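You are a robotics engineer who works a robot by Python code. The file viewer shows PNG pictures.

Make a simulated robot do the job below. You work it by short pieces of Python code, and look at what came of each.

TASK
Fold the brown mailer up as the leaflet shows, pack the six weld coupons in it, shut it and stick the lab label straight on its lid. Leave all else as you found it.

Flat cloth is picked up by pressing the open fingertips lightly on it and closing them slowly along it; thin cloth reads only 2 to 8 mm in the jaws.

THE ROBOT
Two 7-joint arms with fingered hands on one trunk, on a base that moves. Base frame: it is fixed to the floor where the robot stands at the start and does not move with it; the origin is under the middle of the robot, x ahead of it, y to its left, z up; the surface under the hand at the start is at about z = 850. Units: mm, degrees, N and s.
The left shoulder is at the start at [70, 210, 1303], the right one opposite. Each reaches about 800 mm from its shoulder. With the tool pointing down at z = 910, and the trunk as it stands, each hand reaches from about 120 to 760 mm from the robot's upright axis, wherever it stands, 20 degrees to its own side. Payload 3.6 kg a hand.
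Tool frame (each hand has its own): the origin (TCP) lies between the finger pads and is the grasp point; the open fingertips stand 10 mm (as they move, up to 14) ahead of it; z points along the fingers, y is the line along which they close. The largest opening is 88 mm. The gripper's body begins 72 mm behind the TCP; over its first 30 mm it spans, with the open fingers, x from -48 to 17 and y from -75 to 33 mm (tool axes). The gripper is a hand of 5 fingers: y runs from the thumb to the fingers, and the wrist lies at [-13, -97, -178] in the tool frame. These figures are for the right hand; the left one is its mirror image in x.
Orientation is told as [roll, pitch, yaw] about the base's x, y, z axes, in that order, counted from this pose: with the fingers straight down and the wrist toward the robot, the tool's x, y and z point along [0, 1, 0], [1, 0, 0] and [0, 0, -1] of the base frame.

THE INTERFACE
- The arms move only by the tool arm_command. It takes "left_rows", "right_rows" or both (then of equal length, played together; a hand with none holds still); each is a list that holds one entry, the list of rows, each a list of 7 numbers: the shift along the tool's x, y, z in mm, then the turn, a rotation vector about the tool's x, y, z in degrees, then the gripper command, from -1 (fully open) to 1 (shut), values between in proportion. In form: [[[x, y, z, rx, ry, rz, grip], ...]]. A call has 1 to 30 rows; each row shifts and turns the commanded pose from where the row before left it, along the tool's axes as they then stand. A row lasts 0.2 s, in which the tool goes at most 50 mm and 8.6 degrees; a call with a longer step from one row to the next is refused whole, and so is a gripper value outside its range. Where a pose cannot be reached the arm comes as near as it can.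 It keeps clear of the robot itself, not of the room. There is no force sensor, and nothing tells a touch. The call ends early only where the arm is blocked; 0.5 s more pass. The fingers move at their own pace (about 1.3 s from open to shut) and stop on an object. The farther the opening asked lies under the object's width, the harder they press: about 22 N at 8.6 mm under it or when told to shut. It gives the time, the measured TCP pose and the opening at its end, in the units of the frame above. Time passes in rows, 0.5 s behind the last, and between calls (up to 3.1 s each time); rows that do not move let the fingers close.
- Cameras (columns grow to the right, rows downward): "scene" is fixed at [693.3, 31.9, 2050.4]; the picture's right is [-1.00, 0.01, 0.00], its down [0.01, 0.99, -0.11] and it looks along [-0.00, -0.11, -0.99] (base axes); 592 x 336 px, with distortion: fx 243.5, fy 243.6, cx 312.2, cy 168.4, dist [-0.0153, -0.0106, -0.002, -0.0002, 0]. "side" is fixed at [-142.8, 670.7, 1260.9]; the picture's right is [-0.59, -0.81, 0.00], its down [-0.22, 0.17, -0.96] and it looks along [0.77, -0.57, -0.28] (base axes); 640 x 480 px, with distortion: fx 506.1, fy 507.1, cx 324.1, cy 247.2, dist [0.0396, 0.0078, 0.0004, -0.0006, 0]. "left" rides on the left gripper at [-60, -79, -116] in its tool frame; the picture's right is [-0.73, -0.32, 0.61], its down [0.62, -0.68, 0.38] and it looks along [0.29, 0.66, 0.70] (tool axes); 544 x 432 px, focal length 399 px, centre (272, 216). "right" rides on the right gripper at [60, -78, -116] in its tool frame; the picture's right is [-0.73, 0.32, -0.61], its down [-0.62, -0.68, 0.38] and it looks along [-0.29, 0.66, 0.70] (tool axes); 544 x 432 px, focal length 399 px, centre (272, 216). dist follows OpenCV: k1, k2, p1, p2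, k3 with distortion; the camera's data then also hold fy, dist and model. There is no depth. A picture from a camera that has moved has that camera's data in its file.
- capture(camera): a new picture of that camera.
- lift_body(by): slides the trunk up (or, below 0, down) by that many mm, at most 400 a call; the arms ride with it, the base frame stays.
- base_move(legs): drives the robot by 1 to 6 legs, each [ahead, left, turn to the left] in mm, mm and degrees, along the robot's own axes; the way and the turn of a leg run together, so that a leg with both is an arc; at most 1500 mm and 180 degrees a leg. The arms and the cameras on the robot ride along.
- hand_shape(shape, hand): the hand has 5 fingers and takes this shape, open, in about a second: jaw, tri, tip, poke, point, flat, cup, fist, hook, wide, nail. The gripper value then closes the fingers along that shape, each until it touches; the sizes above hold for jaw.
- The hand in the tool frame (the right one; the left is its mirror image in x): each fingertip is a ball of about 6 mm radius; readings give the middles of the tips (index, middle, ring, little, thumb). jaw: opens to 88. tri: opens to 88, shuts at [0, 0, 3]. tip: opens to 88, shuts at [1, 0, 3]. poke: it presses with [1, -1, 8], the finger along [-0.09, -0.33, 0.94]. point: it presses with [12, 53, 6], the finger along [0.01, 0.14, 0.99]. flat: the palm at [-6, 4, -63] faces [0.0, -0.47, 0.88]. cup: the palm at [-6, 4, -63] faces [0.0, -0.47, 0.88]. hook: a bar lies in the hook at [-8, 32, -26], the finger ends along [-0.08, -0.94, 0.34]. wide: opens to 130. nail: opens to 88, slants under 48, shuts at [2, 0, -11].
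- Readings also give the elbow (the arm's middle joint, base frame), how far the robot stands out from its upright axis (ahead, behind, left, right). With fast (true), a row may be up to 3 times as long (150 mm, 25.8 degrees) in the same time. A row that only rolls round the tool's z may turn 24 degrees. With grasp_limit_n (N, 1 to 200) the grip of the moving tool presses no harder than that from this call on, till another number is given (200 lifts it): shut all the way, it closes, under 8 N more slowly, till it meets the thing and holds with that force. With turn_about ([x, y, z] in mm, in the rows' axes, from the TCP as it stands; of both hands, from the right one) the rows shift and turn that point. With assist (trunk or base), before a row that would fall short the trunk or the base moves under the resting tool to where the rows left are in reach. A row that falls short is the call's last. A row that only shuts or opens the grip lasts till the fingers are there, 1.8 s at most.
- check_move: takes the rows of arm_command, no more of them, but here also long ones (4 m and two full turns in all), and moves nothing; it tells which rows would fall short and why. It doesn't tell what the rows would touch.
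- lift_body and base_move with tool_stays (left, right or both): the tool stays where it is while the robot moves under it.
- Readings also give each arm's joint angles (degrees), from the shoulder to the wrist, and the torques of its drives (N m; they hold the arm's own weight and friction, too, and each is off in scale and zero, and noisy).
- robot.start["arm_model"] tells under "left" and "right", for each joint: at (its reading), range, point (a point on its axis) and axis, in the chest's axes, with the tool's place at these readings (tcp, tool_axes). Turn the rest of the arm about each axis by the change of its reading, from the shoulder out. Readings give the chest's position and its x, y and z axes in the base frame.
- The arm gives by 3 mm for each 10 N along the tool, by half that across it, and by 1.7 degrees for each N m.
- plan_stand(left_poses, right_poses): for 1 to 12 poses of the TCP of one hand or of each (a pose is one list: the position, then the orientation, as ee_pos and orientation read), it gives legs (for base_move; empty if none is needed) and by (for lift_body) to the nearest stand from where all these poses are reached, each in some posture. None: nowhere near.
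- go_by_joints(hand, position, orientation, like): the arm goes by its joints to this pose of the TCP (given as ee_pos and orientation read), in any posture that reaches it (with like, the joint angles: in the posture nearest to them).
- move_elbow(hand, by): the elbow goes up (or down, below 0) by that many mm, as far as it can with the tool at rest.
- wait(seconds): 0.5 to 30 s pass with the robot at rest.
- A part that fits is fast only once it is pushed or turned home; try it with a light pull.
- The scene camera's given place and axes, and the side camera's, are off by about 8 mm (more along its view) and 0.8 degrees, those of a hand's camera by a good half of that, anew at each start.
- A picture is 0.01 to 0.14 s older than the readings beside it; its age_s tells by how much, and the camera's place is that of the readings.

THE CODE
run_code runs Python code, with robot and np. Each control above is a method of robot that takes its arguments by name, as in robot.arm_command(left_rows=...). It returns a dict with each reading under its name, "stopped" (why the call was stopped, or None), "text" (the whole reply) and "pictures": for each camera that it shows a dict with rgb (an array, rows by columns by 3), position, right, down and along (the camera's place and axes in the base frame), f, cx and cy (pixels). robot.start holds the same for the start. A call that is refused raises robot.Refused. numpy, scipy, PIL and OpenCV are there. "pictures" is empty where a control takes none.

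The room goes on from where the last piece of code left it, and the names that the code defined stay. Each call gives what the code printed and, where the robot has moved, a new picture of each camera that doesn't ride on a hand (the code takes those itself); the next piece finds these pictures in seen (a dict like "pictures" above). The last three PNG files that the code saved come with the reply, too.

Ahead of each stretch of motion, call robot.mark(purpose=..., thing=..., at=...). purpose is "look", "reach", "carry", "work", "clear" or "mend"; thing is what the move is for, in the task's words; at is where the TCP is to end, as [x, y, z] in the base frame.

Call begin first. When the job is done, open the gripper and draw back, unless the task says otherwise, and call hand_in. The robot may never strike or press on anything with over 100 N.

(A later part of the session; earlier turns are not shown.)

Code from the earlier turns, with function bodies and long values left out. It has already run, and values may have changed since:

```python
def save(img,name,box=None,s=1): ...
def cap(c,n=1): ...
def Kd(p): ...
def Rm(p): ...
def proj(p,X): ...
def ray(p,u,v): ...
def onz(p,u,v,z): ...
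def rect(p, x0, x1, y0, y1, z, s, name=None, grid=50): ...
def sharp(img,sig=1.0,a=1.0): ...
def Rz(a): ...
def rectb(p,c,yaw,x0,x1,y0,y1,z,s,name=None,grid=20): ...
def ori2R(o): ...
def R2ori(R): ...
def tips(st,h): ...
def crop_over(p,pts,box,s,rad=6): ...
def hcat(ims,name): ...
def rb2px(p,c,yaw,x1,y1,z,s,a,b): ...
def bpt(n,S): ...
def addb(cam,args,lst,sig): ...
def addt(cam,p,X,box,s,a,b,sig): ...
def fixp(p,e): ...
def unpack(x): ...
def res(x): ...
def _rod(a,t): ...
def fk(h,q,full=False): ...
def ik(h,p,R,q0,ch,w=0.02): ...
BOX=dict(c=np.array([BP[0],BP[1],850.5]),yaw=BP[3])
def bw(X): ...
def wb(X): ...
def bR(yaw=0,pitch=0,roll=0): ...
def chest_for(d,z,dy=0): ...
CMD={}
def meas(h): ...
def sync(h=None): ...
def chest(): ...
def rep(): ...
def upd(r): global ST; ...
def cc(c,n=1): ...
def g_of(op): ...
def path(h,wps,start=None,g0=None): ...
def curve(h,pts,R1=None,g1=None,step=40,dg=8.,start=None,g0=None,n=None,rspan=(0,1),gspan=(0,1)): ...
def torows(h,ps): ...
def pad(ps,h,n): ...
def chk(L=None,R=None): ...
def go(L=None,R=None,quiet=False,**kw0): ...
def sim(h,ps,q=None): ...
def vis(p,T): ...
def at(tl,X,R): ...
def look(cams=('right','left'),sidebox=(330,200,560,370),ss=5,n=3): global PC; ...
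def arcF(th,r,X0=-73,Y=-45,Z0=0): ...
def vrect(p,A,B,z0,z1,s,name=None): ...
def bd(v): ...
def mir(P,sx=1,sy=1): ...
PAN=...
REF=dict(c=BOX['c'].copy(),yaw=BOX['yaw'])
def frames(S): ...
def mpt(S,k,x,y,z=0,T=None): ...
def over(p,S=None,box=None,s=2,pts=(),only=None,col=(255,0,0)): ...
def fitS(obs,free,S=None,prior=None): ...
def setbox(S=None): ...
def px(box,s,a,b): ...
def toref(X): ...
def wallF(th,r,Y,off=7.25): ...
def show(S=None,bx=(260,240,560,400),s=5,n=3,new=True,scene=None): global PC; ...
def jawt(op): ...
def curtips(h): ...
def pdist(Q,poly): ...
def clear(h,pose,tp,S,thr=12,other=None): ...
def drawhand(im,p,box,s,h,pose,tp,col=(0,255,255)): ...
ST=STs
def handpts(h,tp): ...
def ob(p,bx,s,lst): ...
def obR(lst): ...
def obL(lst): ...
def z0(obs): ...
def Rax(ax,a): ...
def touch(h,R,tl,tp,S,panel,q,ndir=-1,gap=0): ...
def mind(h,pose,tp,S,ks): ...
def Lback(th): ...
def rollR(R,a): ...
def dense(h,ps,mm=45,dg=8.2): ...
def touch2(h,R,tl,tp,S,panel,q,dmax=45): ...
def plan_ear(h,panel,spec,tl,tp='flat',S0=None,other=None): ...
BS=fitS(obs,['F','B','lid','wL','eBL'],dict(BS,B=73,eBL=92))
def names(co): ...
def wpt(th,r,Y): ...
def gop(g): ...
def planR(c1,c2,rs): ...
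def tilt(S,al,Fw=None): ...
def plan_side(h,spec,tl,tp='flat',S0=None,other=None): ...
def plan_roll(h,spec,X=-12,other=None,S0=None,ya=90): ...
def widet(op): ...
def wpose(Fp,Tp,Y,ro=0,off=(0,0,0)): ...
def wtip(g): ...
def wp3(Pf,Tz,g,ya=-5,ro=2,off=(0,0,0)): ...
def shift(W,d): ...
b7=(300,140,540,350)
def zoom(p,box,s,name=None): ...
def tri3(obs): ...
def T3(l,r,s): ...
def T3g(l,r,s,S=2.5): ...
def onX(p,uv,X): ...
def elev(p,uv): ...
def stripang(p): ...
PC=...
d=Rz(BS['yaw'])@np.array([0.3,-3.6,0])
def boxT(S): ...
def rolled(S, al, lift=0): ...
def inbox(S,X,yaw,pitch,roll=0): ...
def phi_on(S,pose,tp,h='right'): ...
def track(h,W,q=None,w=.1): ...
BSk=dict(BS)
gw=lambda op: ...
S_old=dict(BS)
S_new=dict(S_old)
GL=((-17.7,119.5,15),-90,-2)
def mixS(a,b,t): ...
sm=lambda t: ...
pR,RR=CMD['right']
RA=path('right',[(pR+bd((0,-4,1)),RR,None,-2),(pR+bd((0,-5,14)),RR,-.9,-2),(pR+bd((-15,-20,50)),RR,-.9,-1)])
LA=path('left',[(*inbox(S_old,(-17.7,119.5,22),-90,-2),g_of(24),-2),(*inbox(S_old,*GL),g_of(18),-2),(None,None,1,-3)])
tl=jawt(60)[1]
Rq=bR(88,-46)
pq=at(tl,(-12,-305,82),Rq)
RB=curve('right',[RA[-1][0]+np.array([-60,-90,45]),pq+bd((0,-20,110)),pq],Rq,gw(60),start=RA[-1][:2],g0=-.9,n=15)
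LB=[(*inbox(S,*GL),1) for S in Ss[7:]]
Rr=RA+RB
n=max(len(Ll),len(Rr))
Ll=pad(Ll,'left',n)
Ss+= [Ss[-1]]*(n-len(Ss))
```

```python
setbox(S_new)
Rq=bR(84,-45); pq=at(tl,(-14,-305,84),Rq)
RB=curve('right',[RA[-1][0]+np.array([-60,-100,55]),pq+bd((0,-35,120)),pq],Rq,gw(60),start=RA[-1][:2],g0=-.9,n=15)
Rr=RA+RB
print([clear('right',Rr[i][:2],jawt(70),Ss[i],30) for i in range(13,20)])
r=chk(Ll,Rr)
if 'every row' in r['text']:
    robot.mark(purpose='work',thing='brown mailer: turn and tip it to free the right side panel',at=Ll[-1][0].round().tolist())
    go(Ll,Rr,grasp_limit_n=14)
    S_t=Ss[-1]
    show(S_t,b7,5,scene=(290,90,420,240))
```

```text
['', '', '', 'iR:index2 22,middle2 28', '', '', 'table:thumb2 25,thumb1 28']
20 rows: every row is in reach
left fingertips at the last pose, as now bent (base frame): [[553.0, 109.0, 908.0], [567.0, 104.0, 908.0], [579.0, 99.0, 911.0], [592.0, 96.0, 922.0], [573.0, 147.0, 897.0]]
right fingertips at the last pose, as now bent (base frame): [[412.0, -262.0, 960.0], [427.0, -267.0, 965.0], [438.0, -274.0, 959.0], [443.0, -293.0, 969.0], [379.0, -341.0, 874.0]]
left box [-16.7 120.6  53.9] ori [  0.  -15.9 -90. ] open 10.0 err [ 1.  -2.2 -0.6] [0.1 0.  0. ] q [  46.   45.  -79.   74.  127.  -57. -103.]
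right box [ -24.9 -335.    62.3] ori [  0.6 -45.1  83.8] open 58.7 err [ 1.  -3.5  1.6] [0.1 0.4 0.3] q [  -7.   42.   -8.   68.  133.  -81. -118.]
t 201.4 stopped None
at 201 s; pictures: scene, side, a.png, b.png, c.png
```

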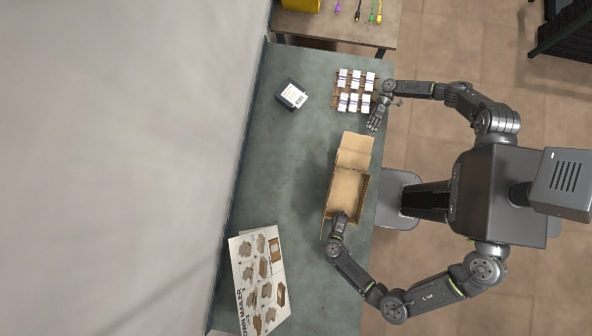

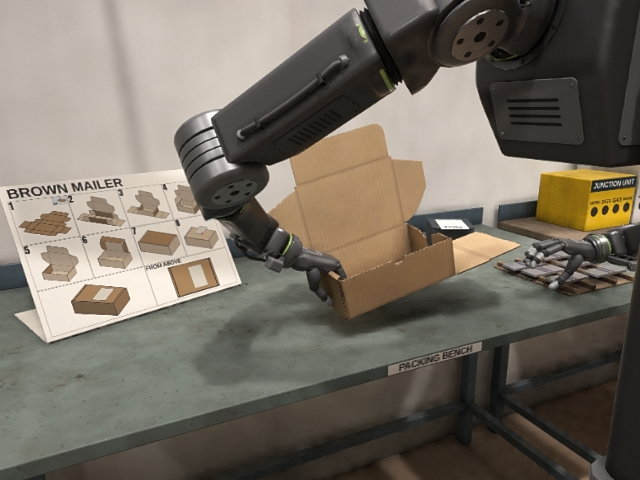

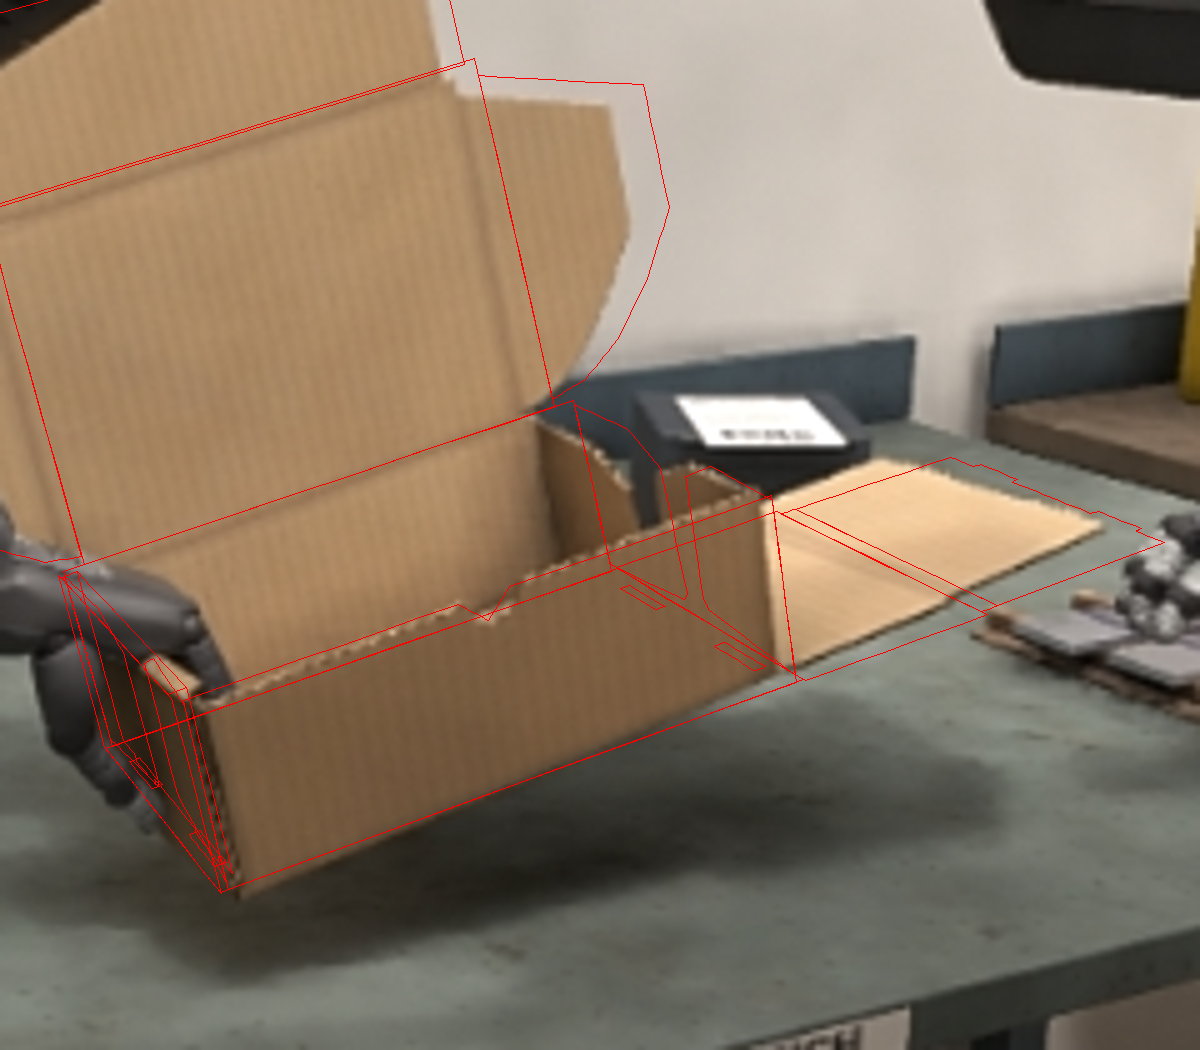

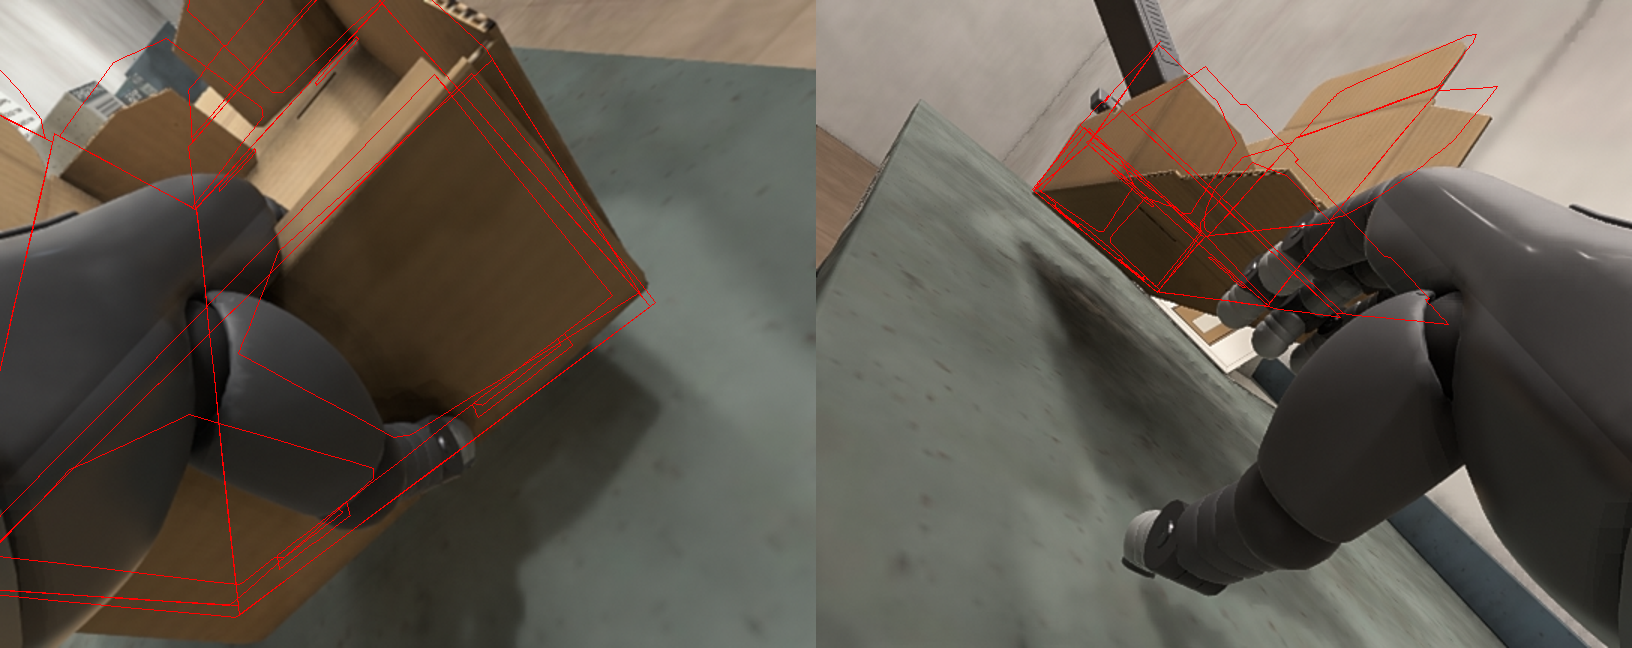

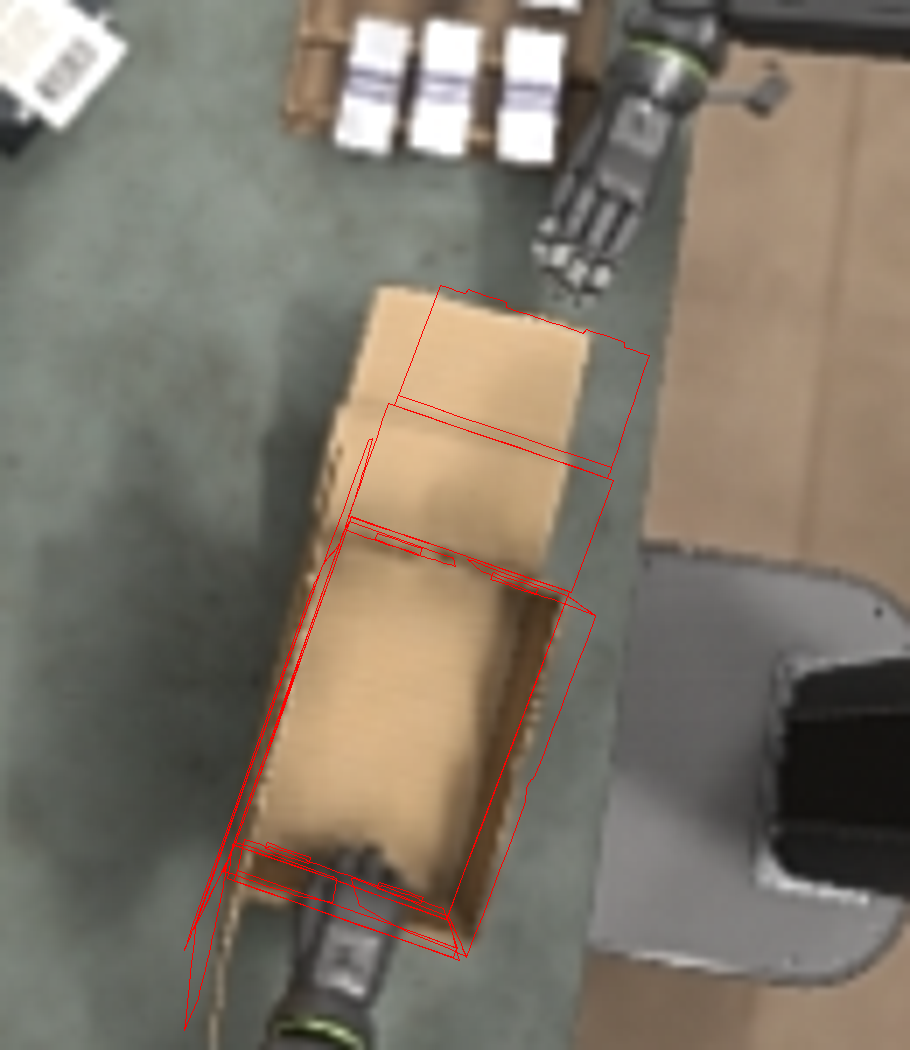

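```python
o=z0(ob(PC['side'],b7,5,[('base',(-75.5,119),243,897),('F',(-153,115),205,706),('F',(-153,-115),762,492),('base',(-75.5,-115),778,668),('iR',(-70.6,-278.5),1103,523),('iR',(70.6,-278.5),872,460),('wR',(271.5,-175.3),609,105),('lid',(302,-106),454,84),('B',(153,-115),538,415),('eBR',(135.7,-186.7),630,485),('eFR',(-135.7,-186.7),660,472)])+ob(PC['scene'],(290,90),7,[('iR',(70.6,-278.5),378,288),('iR',(-70.6,-278.5),590,332),('F',(-153,115),472,938)])+obL([('base',(-75.5,119),648,288),('F',(-153,115),495,20),('oL',(77,119),262,640),('eBR',(135.7,-186.7),168,88)])+obR([('wR',(271.5,-175.3),1492,118)]))
S1=fitS(o,['x','y','yaw','z','rx','ry','B','F','oR','eBR','eFR'],S_t)
print({k:round(S_t[k],1) for k in ['x','y','yaw','z','rx','ry']})
show(S1,b7,5,new=False,scene=(290,90,420,240))
```

```text
{'x': np.float64(5.0), 'y': np.float64(21.8), 'yaw': np.float64(-4.5), 'z': np.float64(63.2), 'rx': np.float64(-13.5), 'ry': np.float64(3.1), 'B': np.float64(91.1), 'F': np.float64(82.6), 'oR': np.float64(0.6), 'eBR': np.float64(92.1), 'eFR': np.float64(88.9)} res [-0.5 -0.4  1.4 -0.5  0.3 -1.1  0.6  0.1  1.3 -0.3  2.2  0.1 -0.1  0.3 -0.4 -0.4  0.4  0.4  0.9  1.  -0.1 -0.4  0.  -0.8  0.3 -0.4  0.8  1.1  0.2 -0.8  0.2
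  0.4 -0.3  2.1 -0.2  0.4  0.4 -0.2]
{'x': np.float64(-4.4), 'y': np.float64(23.5), 'yaw': np.float64(-10.0), 'z': np.float64(68.8), 'rx': np.float64(-14.0), 'ry': 0}
at 201 s; pictures: a.png, b.png, c.png
```

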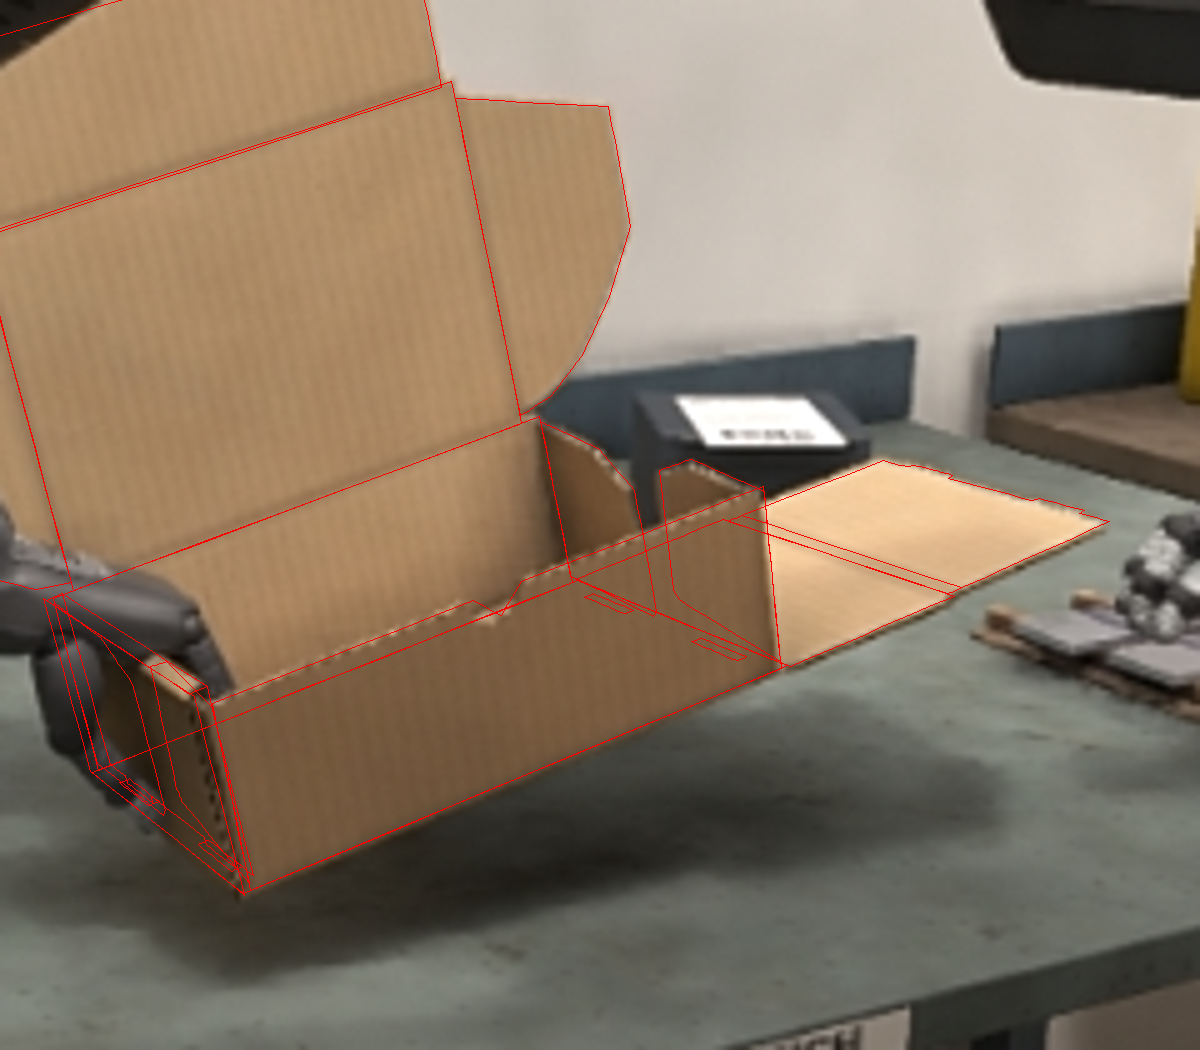

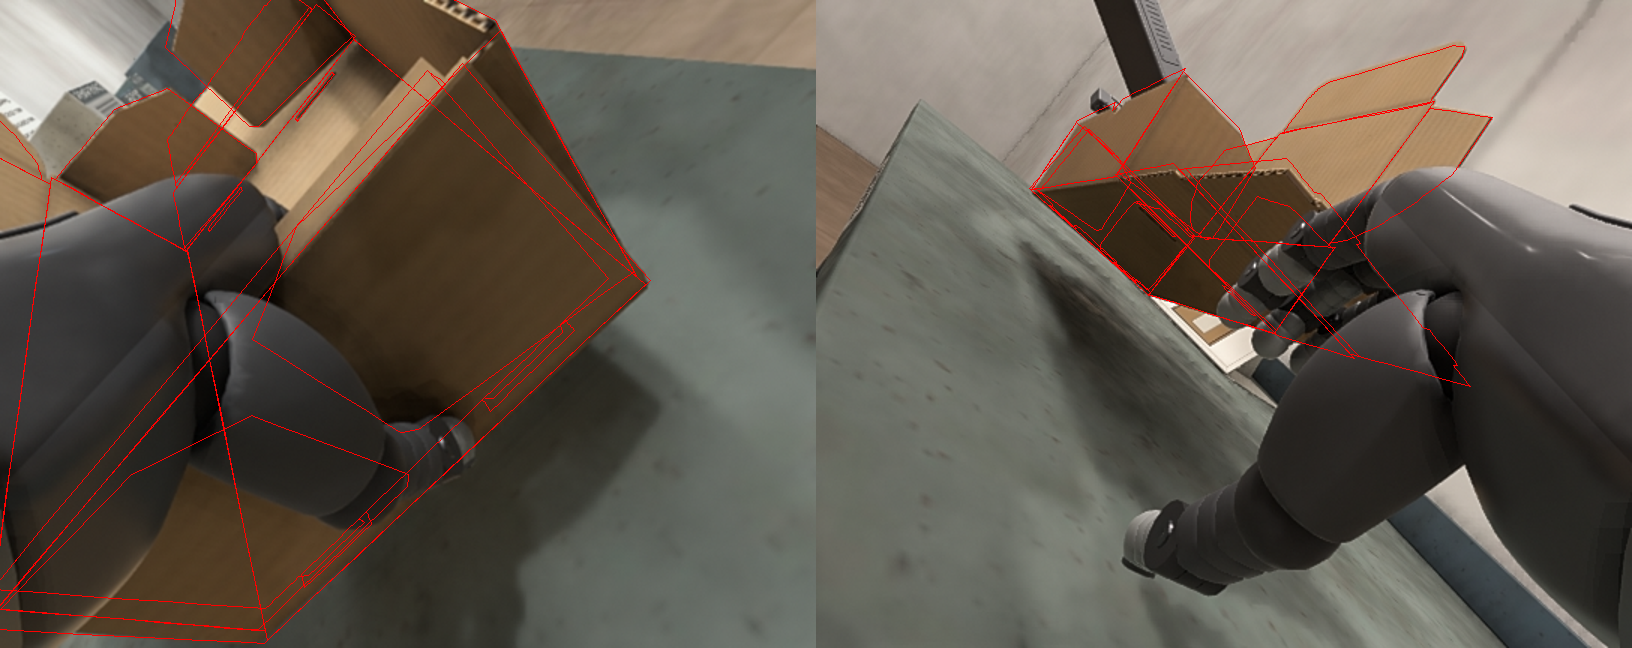

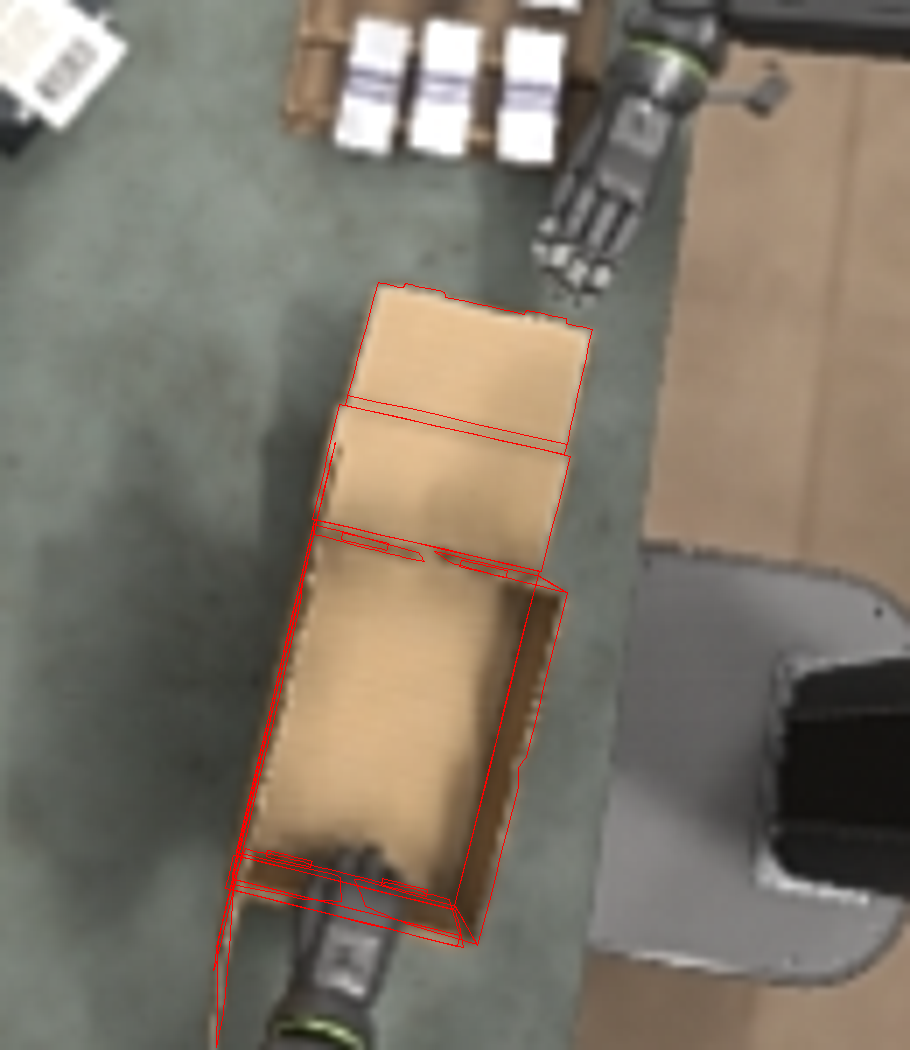

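```python
S_a=dict(S1); Rb,tb=boxT(S_a); relp=Rb.T@(CMD['left'][0]-tb); relR=Rb.T@CMD['left'][1]; print(relp,R2ori(relR))
def Lof(S,dz=0): R,t=boxT(S); return t+R@relp+[0,0,dz],R@relR
def flatS(S,yaw):
    F_=dict(S); F_.update(rx=0,ry=0,z=0,yaw=yaw,oR=0); a=Lof(S)[0]; b=Lof(F_)[0]; d=Rz(-REF['yaw'])@(a-b); F_['x']+=d[0]; F_['y']+=d[1]; return F_
S_f=flatS(S_a,-8); print({k:round(S_f[k],1) for k in['x','y','yaw']}); setbox(S_f)
def lerpS(a,b,t): return {k:a[k]+(b[k]-a[k])*t for k in a}
print('panel mid tip',wb(mpt(S_a,'iR',0,-278.5)),'r100',wb(mpt(S_a,'iR',0,-218)),'R tip now',wb(tips(ST,'right')[1]))
offR=np.array([1,-3.5,1.6])
def Rf(P_,ya,pi,op): R=bR(ya,pi); return at(jawt(op)[1],np.array(P_,float)-offR,R),R,gw(op)
q=None
plan=[((8,-280,76),85,-46,60,0),((16,-240,74),86,-47,60,0),((18,-198,74),87,-47,60,0),((14,-192,80),87,-47,66,.25),((8,-186,87),88,-46,72,.5),((2,-178,96),88,-46,78,.75),((-3,-170,106),89,-45,84,1),((-3,-160,116),90,-45,88,1),((-3,-140,131),90,-44,88,1),((-3,-127,138),90,-44,88,1)]
W=[]
for P_,ya,pi,op,t in plan:
    w=Rf(P_,ya,pi,op); W.append(w); S=lerpS(S_a,S_f,t); act=(w[0]+bd(offR),w[1])
    print(P_,t,phi_on(S,act,jawt(op)),clear('right',act,jawt(op),dict(S,oR=170),20))
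print(track('right',W)); print(track('left',[Lof(lerpS(S_a,S_f,t)) for t in(0,.5,1)]))
```

```text
[-15.  120.5  19.1] [  1.7  -2.2 -96.2]
{'x': np.float64(-3.0), 'y': np.float64(22.6), 'yaw': -8}
panel mid tip [  28.2 -269.3  131.1] r100 [  23.8 -210.8  116.4] R tip now [ -25.5 -311.1   86. ]
(8, -280, 76) 0 (0, 23, np.str_('middle0')) table:thumb2 19
(16, -240, 74) 0 (0, 9, np.str_('middle0')) table:thumb2 16,thumb1 18
(18, -198, 74) 0 (np.float64(0.0), np.str_('middle0'), array([  -7., -222.,   -8.])) table:thumb2 16,thumb1 18
(14, -192, 80) 0.25 (np.float64(19.0), np.str_('middle0'), array([  -6., -225.,   -9.])) table:thumb2 18
(8, -186, 87) 0.5 (np.float64(36.0), np.str_('middle0'), array([  -6., -235.,   -8.])) 
(2, -178, 96) 0.75 (np.float64(53.0), np.str_('middle1'), array([  -5., -230.,   -6.])) 
(-3, -170, 106) 1 (np.float64(67.0), np.str_('middle1'), array([  -3., -253.,   -8.])) 
(-3, -160, 116) 1 (np.float64(73.0), np.str_('middle2'), array([  -3., -240.,   -7.])) 
(-3, -140, 131) 1 (np.float64(83.0), np.str_('middle2'), array([  -3., -249.,   -6.])) 
(-3, -127, 138) 1 (np.float64(89.0), np.str_('middle2'), array([  -3., -255.,   -7.])) 
[(array([   6.,   40.,  -22.,   58.,  135.,  -81., -120.]), np.float64(0.5), 0), (array([   9.,   37.,  -26.,   59.,  135.,  -78., -120.]), np.float64(0.2), 3), (array([  10.,   35.,  -29.,   62.,  134.,  -73., -118.]), np.float64(0.1), 8), (array([   9.,   36.,  -29.,   65.,  135.,  -71., -118.]), np.float64(0.1), 10), (array([   9.,   37.,  -30.,   68.,  134.,  -70., -116.]), np.float64(0.1), 11), (array([   7.,   38.,  -30.,   72.,  134.,  -68., -115.]), np.float64(0.0), 13), (array([   6.,   39.,  -30.,   76.,  133.,  -66., -112.]), np.float64(0.0), 15), (array([   7.,   40.,  -31.,   78.,  132.,  -65., -111.]), np.float64(0.0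), 16), (array([   7.,   40.,  -31.,   84.,  130.,  -61., -106.]), np.float64(0.0), 20), (array([   7.,   40.,  -32.,   86.,  128.,  -59., -104.]), np.float64(0.0), 22)]
[(array([  46.,   45.,  -78.,   72.,  127.,  -58., -103.]), np.float64(0.0), 23), (array([ 47.,  43., -81.,  73., 120., -55., -99.]), np.float64(0.0), 26), (array([ 49.,  42., -85.,  74., 112., -52., -94.]), np.float64(0.1), 29)]
at 201 s; pictures: none, as the robot has not moved
```

```python
plan=[((-8,-278,78),83,-45,60,0),((10,-245,75),85,-46,60,0),((17,-215,74),86,-47,60,0),((17,-198,75),87,-47,60,0.04),((15,-194,78),87,-47,63,.15),((13,-191,81),87,-47,66,.3),((10,-188,85),88,-46,70,.46),((6,-186,88),88,-46,74,.62),((3,-184,91),88,-46,78,.77),((0,-182,94),88,-45.5,80,.9),((-2,-181,96),89,-45,82,.98),((-3,-180,97),89,-45,84,1)]
Rr=[Rf(*p_[:4]) for p_ in plan]; Ll=[(*Lof(lerpS(S_a,S_f,p_[4]),-2.5*(i==len(plan)-1)),1) for i,p_ in enumerate(plan)]
print([phi_on(lerpS(S_a,S_f,p_[4]),(w[0]+bd(offR),w[1]),jawt(p_[3]))[0] for p_,w in zip(plan,Rr)])
r=chk(Ll,Rr)
if 'every row' in r['text']:
    robot.mark(purpose='work',thing='brown mailer: raise the right side wall',at=Rr[-1][0].round().tolist())
    go(Ll,Rr)
    BS.update(S_f); BS['oR']=62
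    show(BS,b7,5,scene=(290,90,420,240))
```

```text
[0, 0, 0, np.float64(3.0), np.float64(12.0), np.float64(22.0), np.float64(33.0), np.float64(42.0), np.float64(50.0), np.float64(57.0), np.float64(60.0), np.float64(61.0)]
12 rows: every row is in reach
left fingertips at the last pose, as now bent (base frame): [[556.0, 121.0, 864.0], [569.0, 116.0, 865.0], [582.0, 110.0, 868.0], [594.0, 106.0, 879.0], [567.0, 135.0, 866.0]]
right fingertips at the last pose, as now bent (base frame): [[466.0, -164.0, 939.0], [479.0, -169.0, 939.0], [492.0, -175.0, 942.0], [500.0, -187.0, 948.0], [453.0, -215.0, 888.0]]
left box [-15.1 120.8  18.5] ori [  2.4  -2.9 -96.3] open 10.1 err [-0.   0.3  1.9] [-0.7 -0.6 -0.1] q [ 50.  43. -88.  75. 114. -50. -95.]
right box [ -12.5 -215.5   65.2] ori [  0.3 -45.1  89. ] open 80.8 err [ 1.1 -3.1  1.6] [0.1 0.2 0.3] q [   5.   38.  -27.   73.  131.  -70. -113.]
t 204.4 stopped None
at 204 s; pictures: scene, side, a.png, b.png, c.png
```

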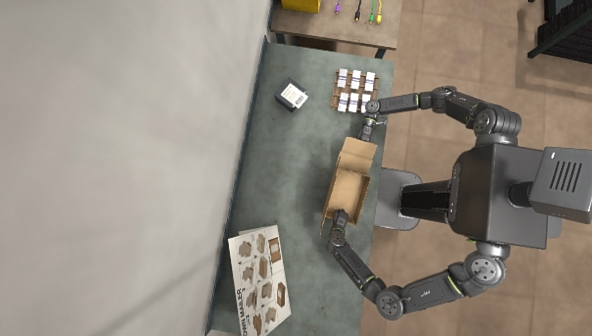

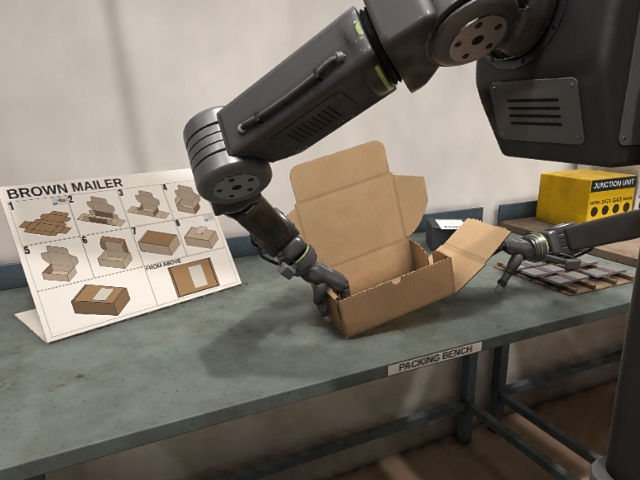

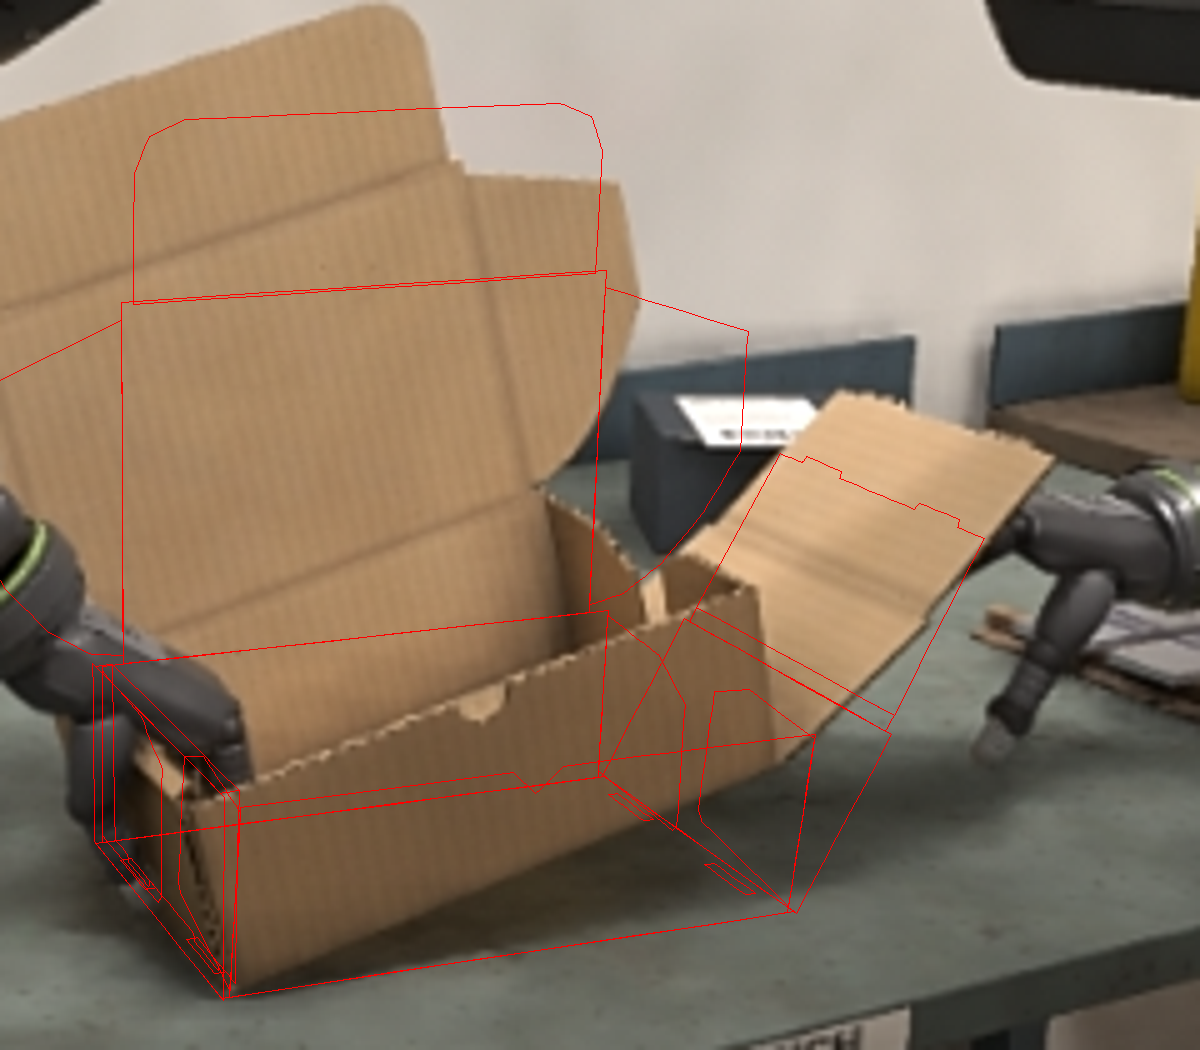

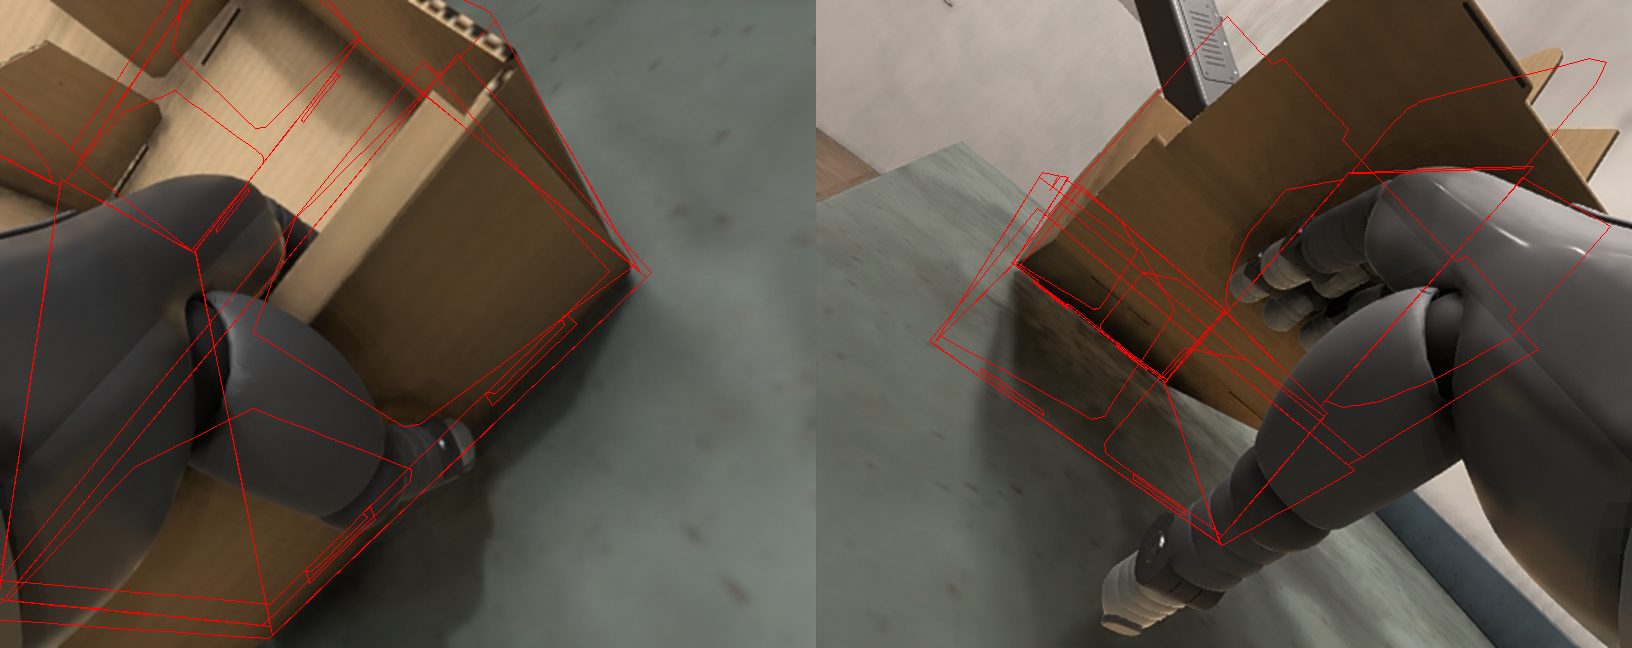

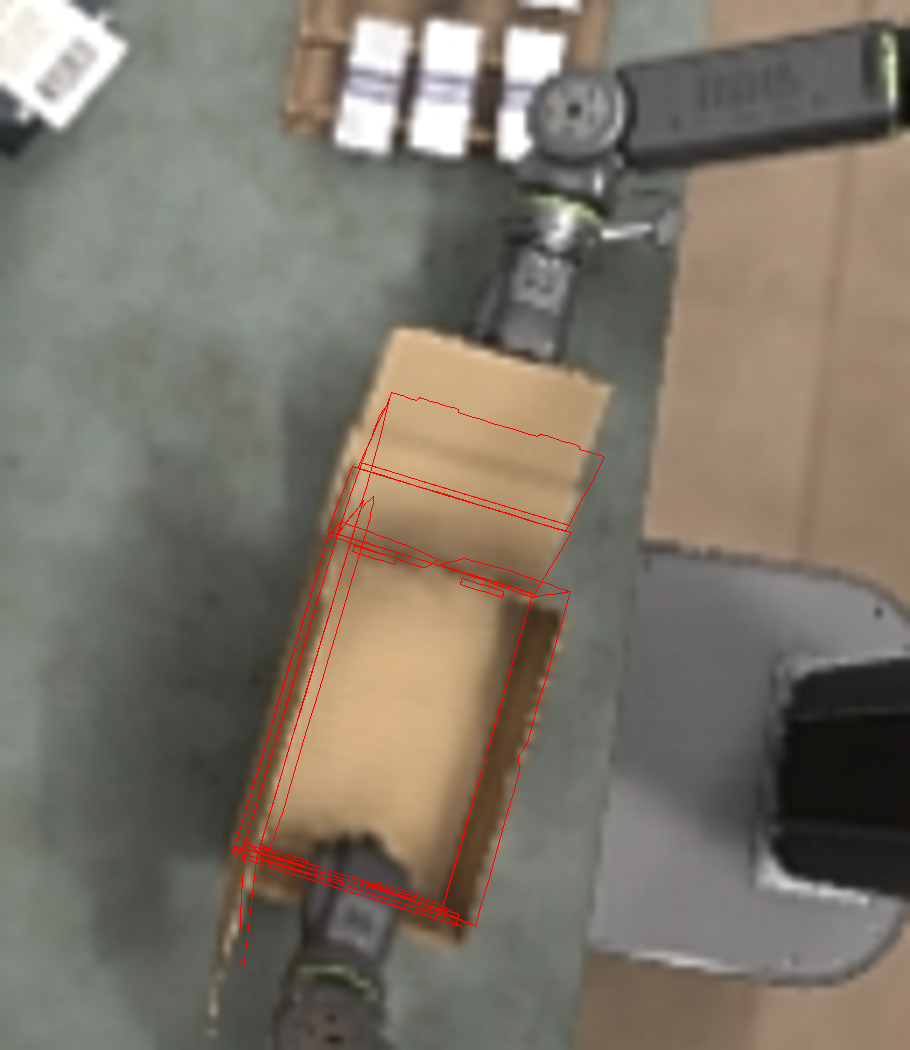

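```python
o=z0(ob(PC['side'],b7,5,[('base',(-75.5,119),228,990),('F',(-153,115),197,803),('F',(-153,-115),755,588),('base',(-75.5,-115),774,763),('iR',(-70.6,-278.5),1055,459),('iR',(70.6,-278.5),834,394),('oR',(-77,-196),925,622),('wR',(271.5,-175.3),619,184),('lid',(302,-106),461,160),('B',(153,-115),545,487),('eBR',(135.7,-186.7),640,572),('eFR',(-135.7,-186.7),662,565)])+ob(PC['scene'],(290,90),7,[('iR',(70.6,-278.5),397,328),('iR',(-70.6,-278.5),612,385),('F',(-153,115),460,945)])+obL([('base',(-75.5,119),637,272),('F',(-153,115),511,52),('oL',(77,119),250,632),('eBR',(135.7,-186.7),104,42)])+obR([('wR',(271.5,-175.3),1620,130),('base',(-75.5,-115),1014,263),('oR',(-77,-196),1160,137),('F',(-153,-115),1160,92)]))
S1=fitS(o,['x','y','yaw','z','rx','ry','B','F','oR','sR','eBR','eFR','wR'],dict(S_f,rx=-13,z=27,oR=33,sR=3))
show(S1,b7,5,new=False)
```

```text
{'x': np.float64(3.3), 'y': np.float64(24.3), 'yaw': np.float64(-5.5), 'z': np.float64(29.6), 'rx': np.float64(-13.4), 'ry': np.float64(-0.4), 'B': np.float64(95.1), 'F': np.float64(85.7), 'oR': np.float64(29.4), 'sR': np.float64(-1.1), 'eBR': np.float64(93.8), 'eFR': np.float64(87.9), 'wR': np.float64(-16.2)} res [  0.2   0.5   0.6   0.8   0.5   0.6   0.3   1.1  -0.1   0.8   0.   -1.4  -0.9  -0.5  -0.9  -0.8   5.5   1.    1.7   1.    0.1   4.   -0.   -0.1  -1.2  -0.3
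  -0.6  -0.4   0.5  -0.1  -2.7  -0.4  -0.3  -0.1   6.   11.1 -25.7   0.2  -0.2  -0.2  24.8  -8.3  -2.1  -0.4  -1.6   3.3]
at 204 s; pictures: a.png, b.png
```

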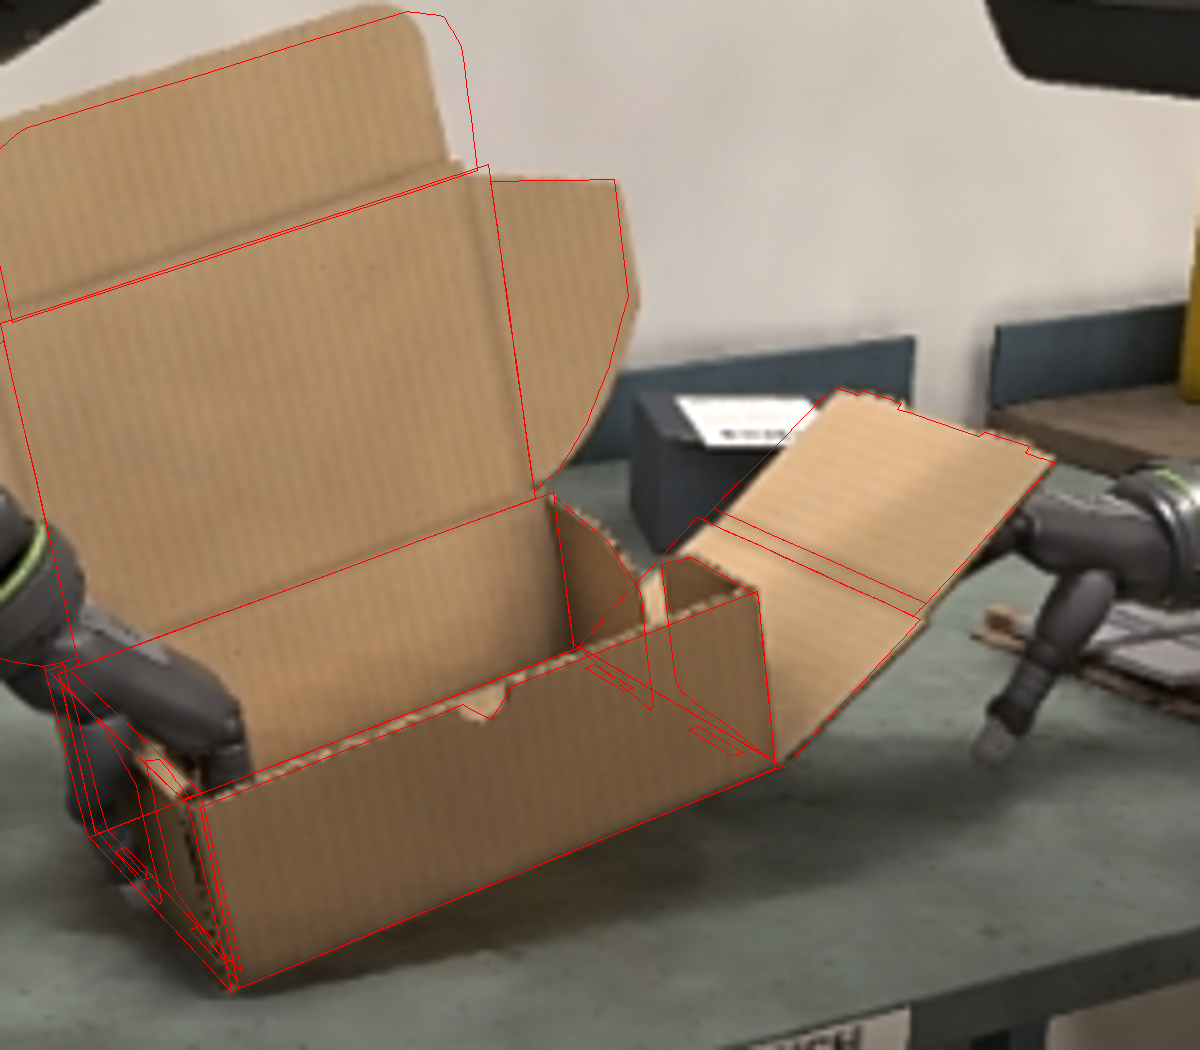

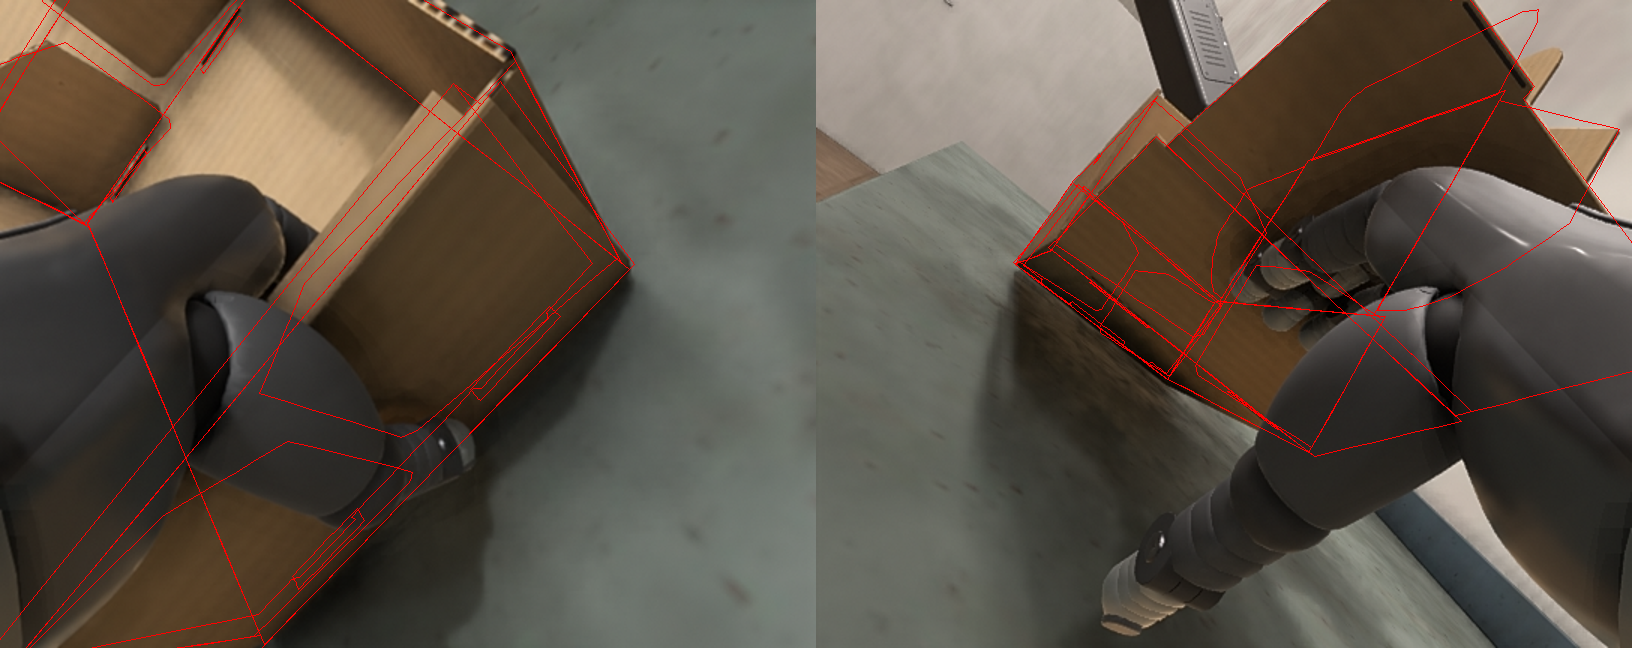

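```python
o2=[x for i,x in enumerate(o) if i not in (17,18,19)]
print([(x[1],x[2]) for i,x in enumerate(o) if i in (16,17,18,19,20)])
o2=[x for x in o if not((x[0] is PC['left'] and x[1] in('eBR','oL')) or (x[0] is PC['right'] and x[1]=='wR'))]+z0(obL([('eBR',(135.7,-186.7),46,41)]))
S1=fitS(o2,['x','y','yaw','z','rx','ry','B','F','oR','sR','eBR','eFR'],dict(S_f,rx=-13,z=27,oR=33,sR=3))
show(S1,b7,5,new=False)
```

```text
[('F', (-153, 115, 0)), ('oL', (77, 119, 0)), ('eBR', (135.7, -186.7, 0)), ('wR', (271.5, -175.3, 0)), ('base', (-75.5, -115, 0))]
{'x': np.float64(3.0), 'y': np.float64(25.0), 'yaw': np.float64(-5.7), 'z': np.float64(28.9), 'rx': np.float64(-13.5), 'ry': np.float64(0.5), 'B': np.float64(90.9), 'F': np.float64(85.2), 'oR': np.float64(29.0), 'sR': np.float64(-1.3), 'eBR': np.float64(90.3), 'eFR': np.float64(87.1)} res [-0.2  0.4  0.   0.5 -0.   0.3 -0.   0.9 -0.6  0.8 -0.3 -0.3 -1.3 -0.7  0.4  0.1  0.3  0.3 -0.2  1.  -0.1  0.5 -0.1 -0.3 -1.5 -0.3 -0.9 -0.4  0.5  0.2 -0.8
 -0.6  0.1  0.  25.3 -9.7 -1.  -0.2 -0.6  3.  -0.4 -0. ]
at 204 s; pictures: a.png, b.png
```

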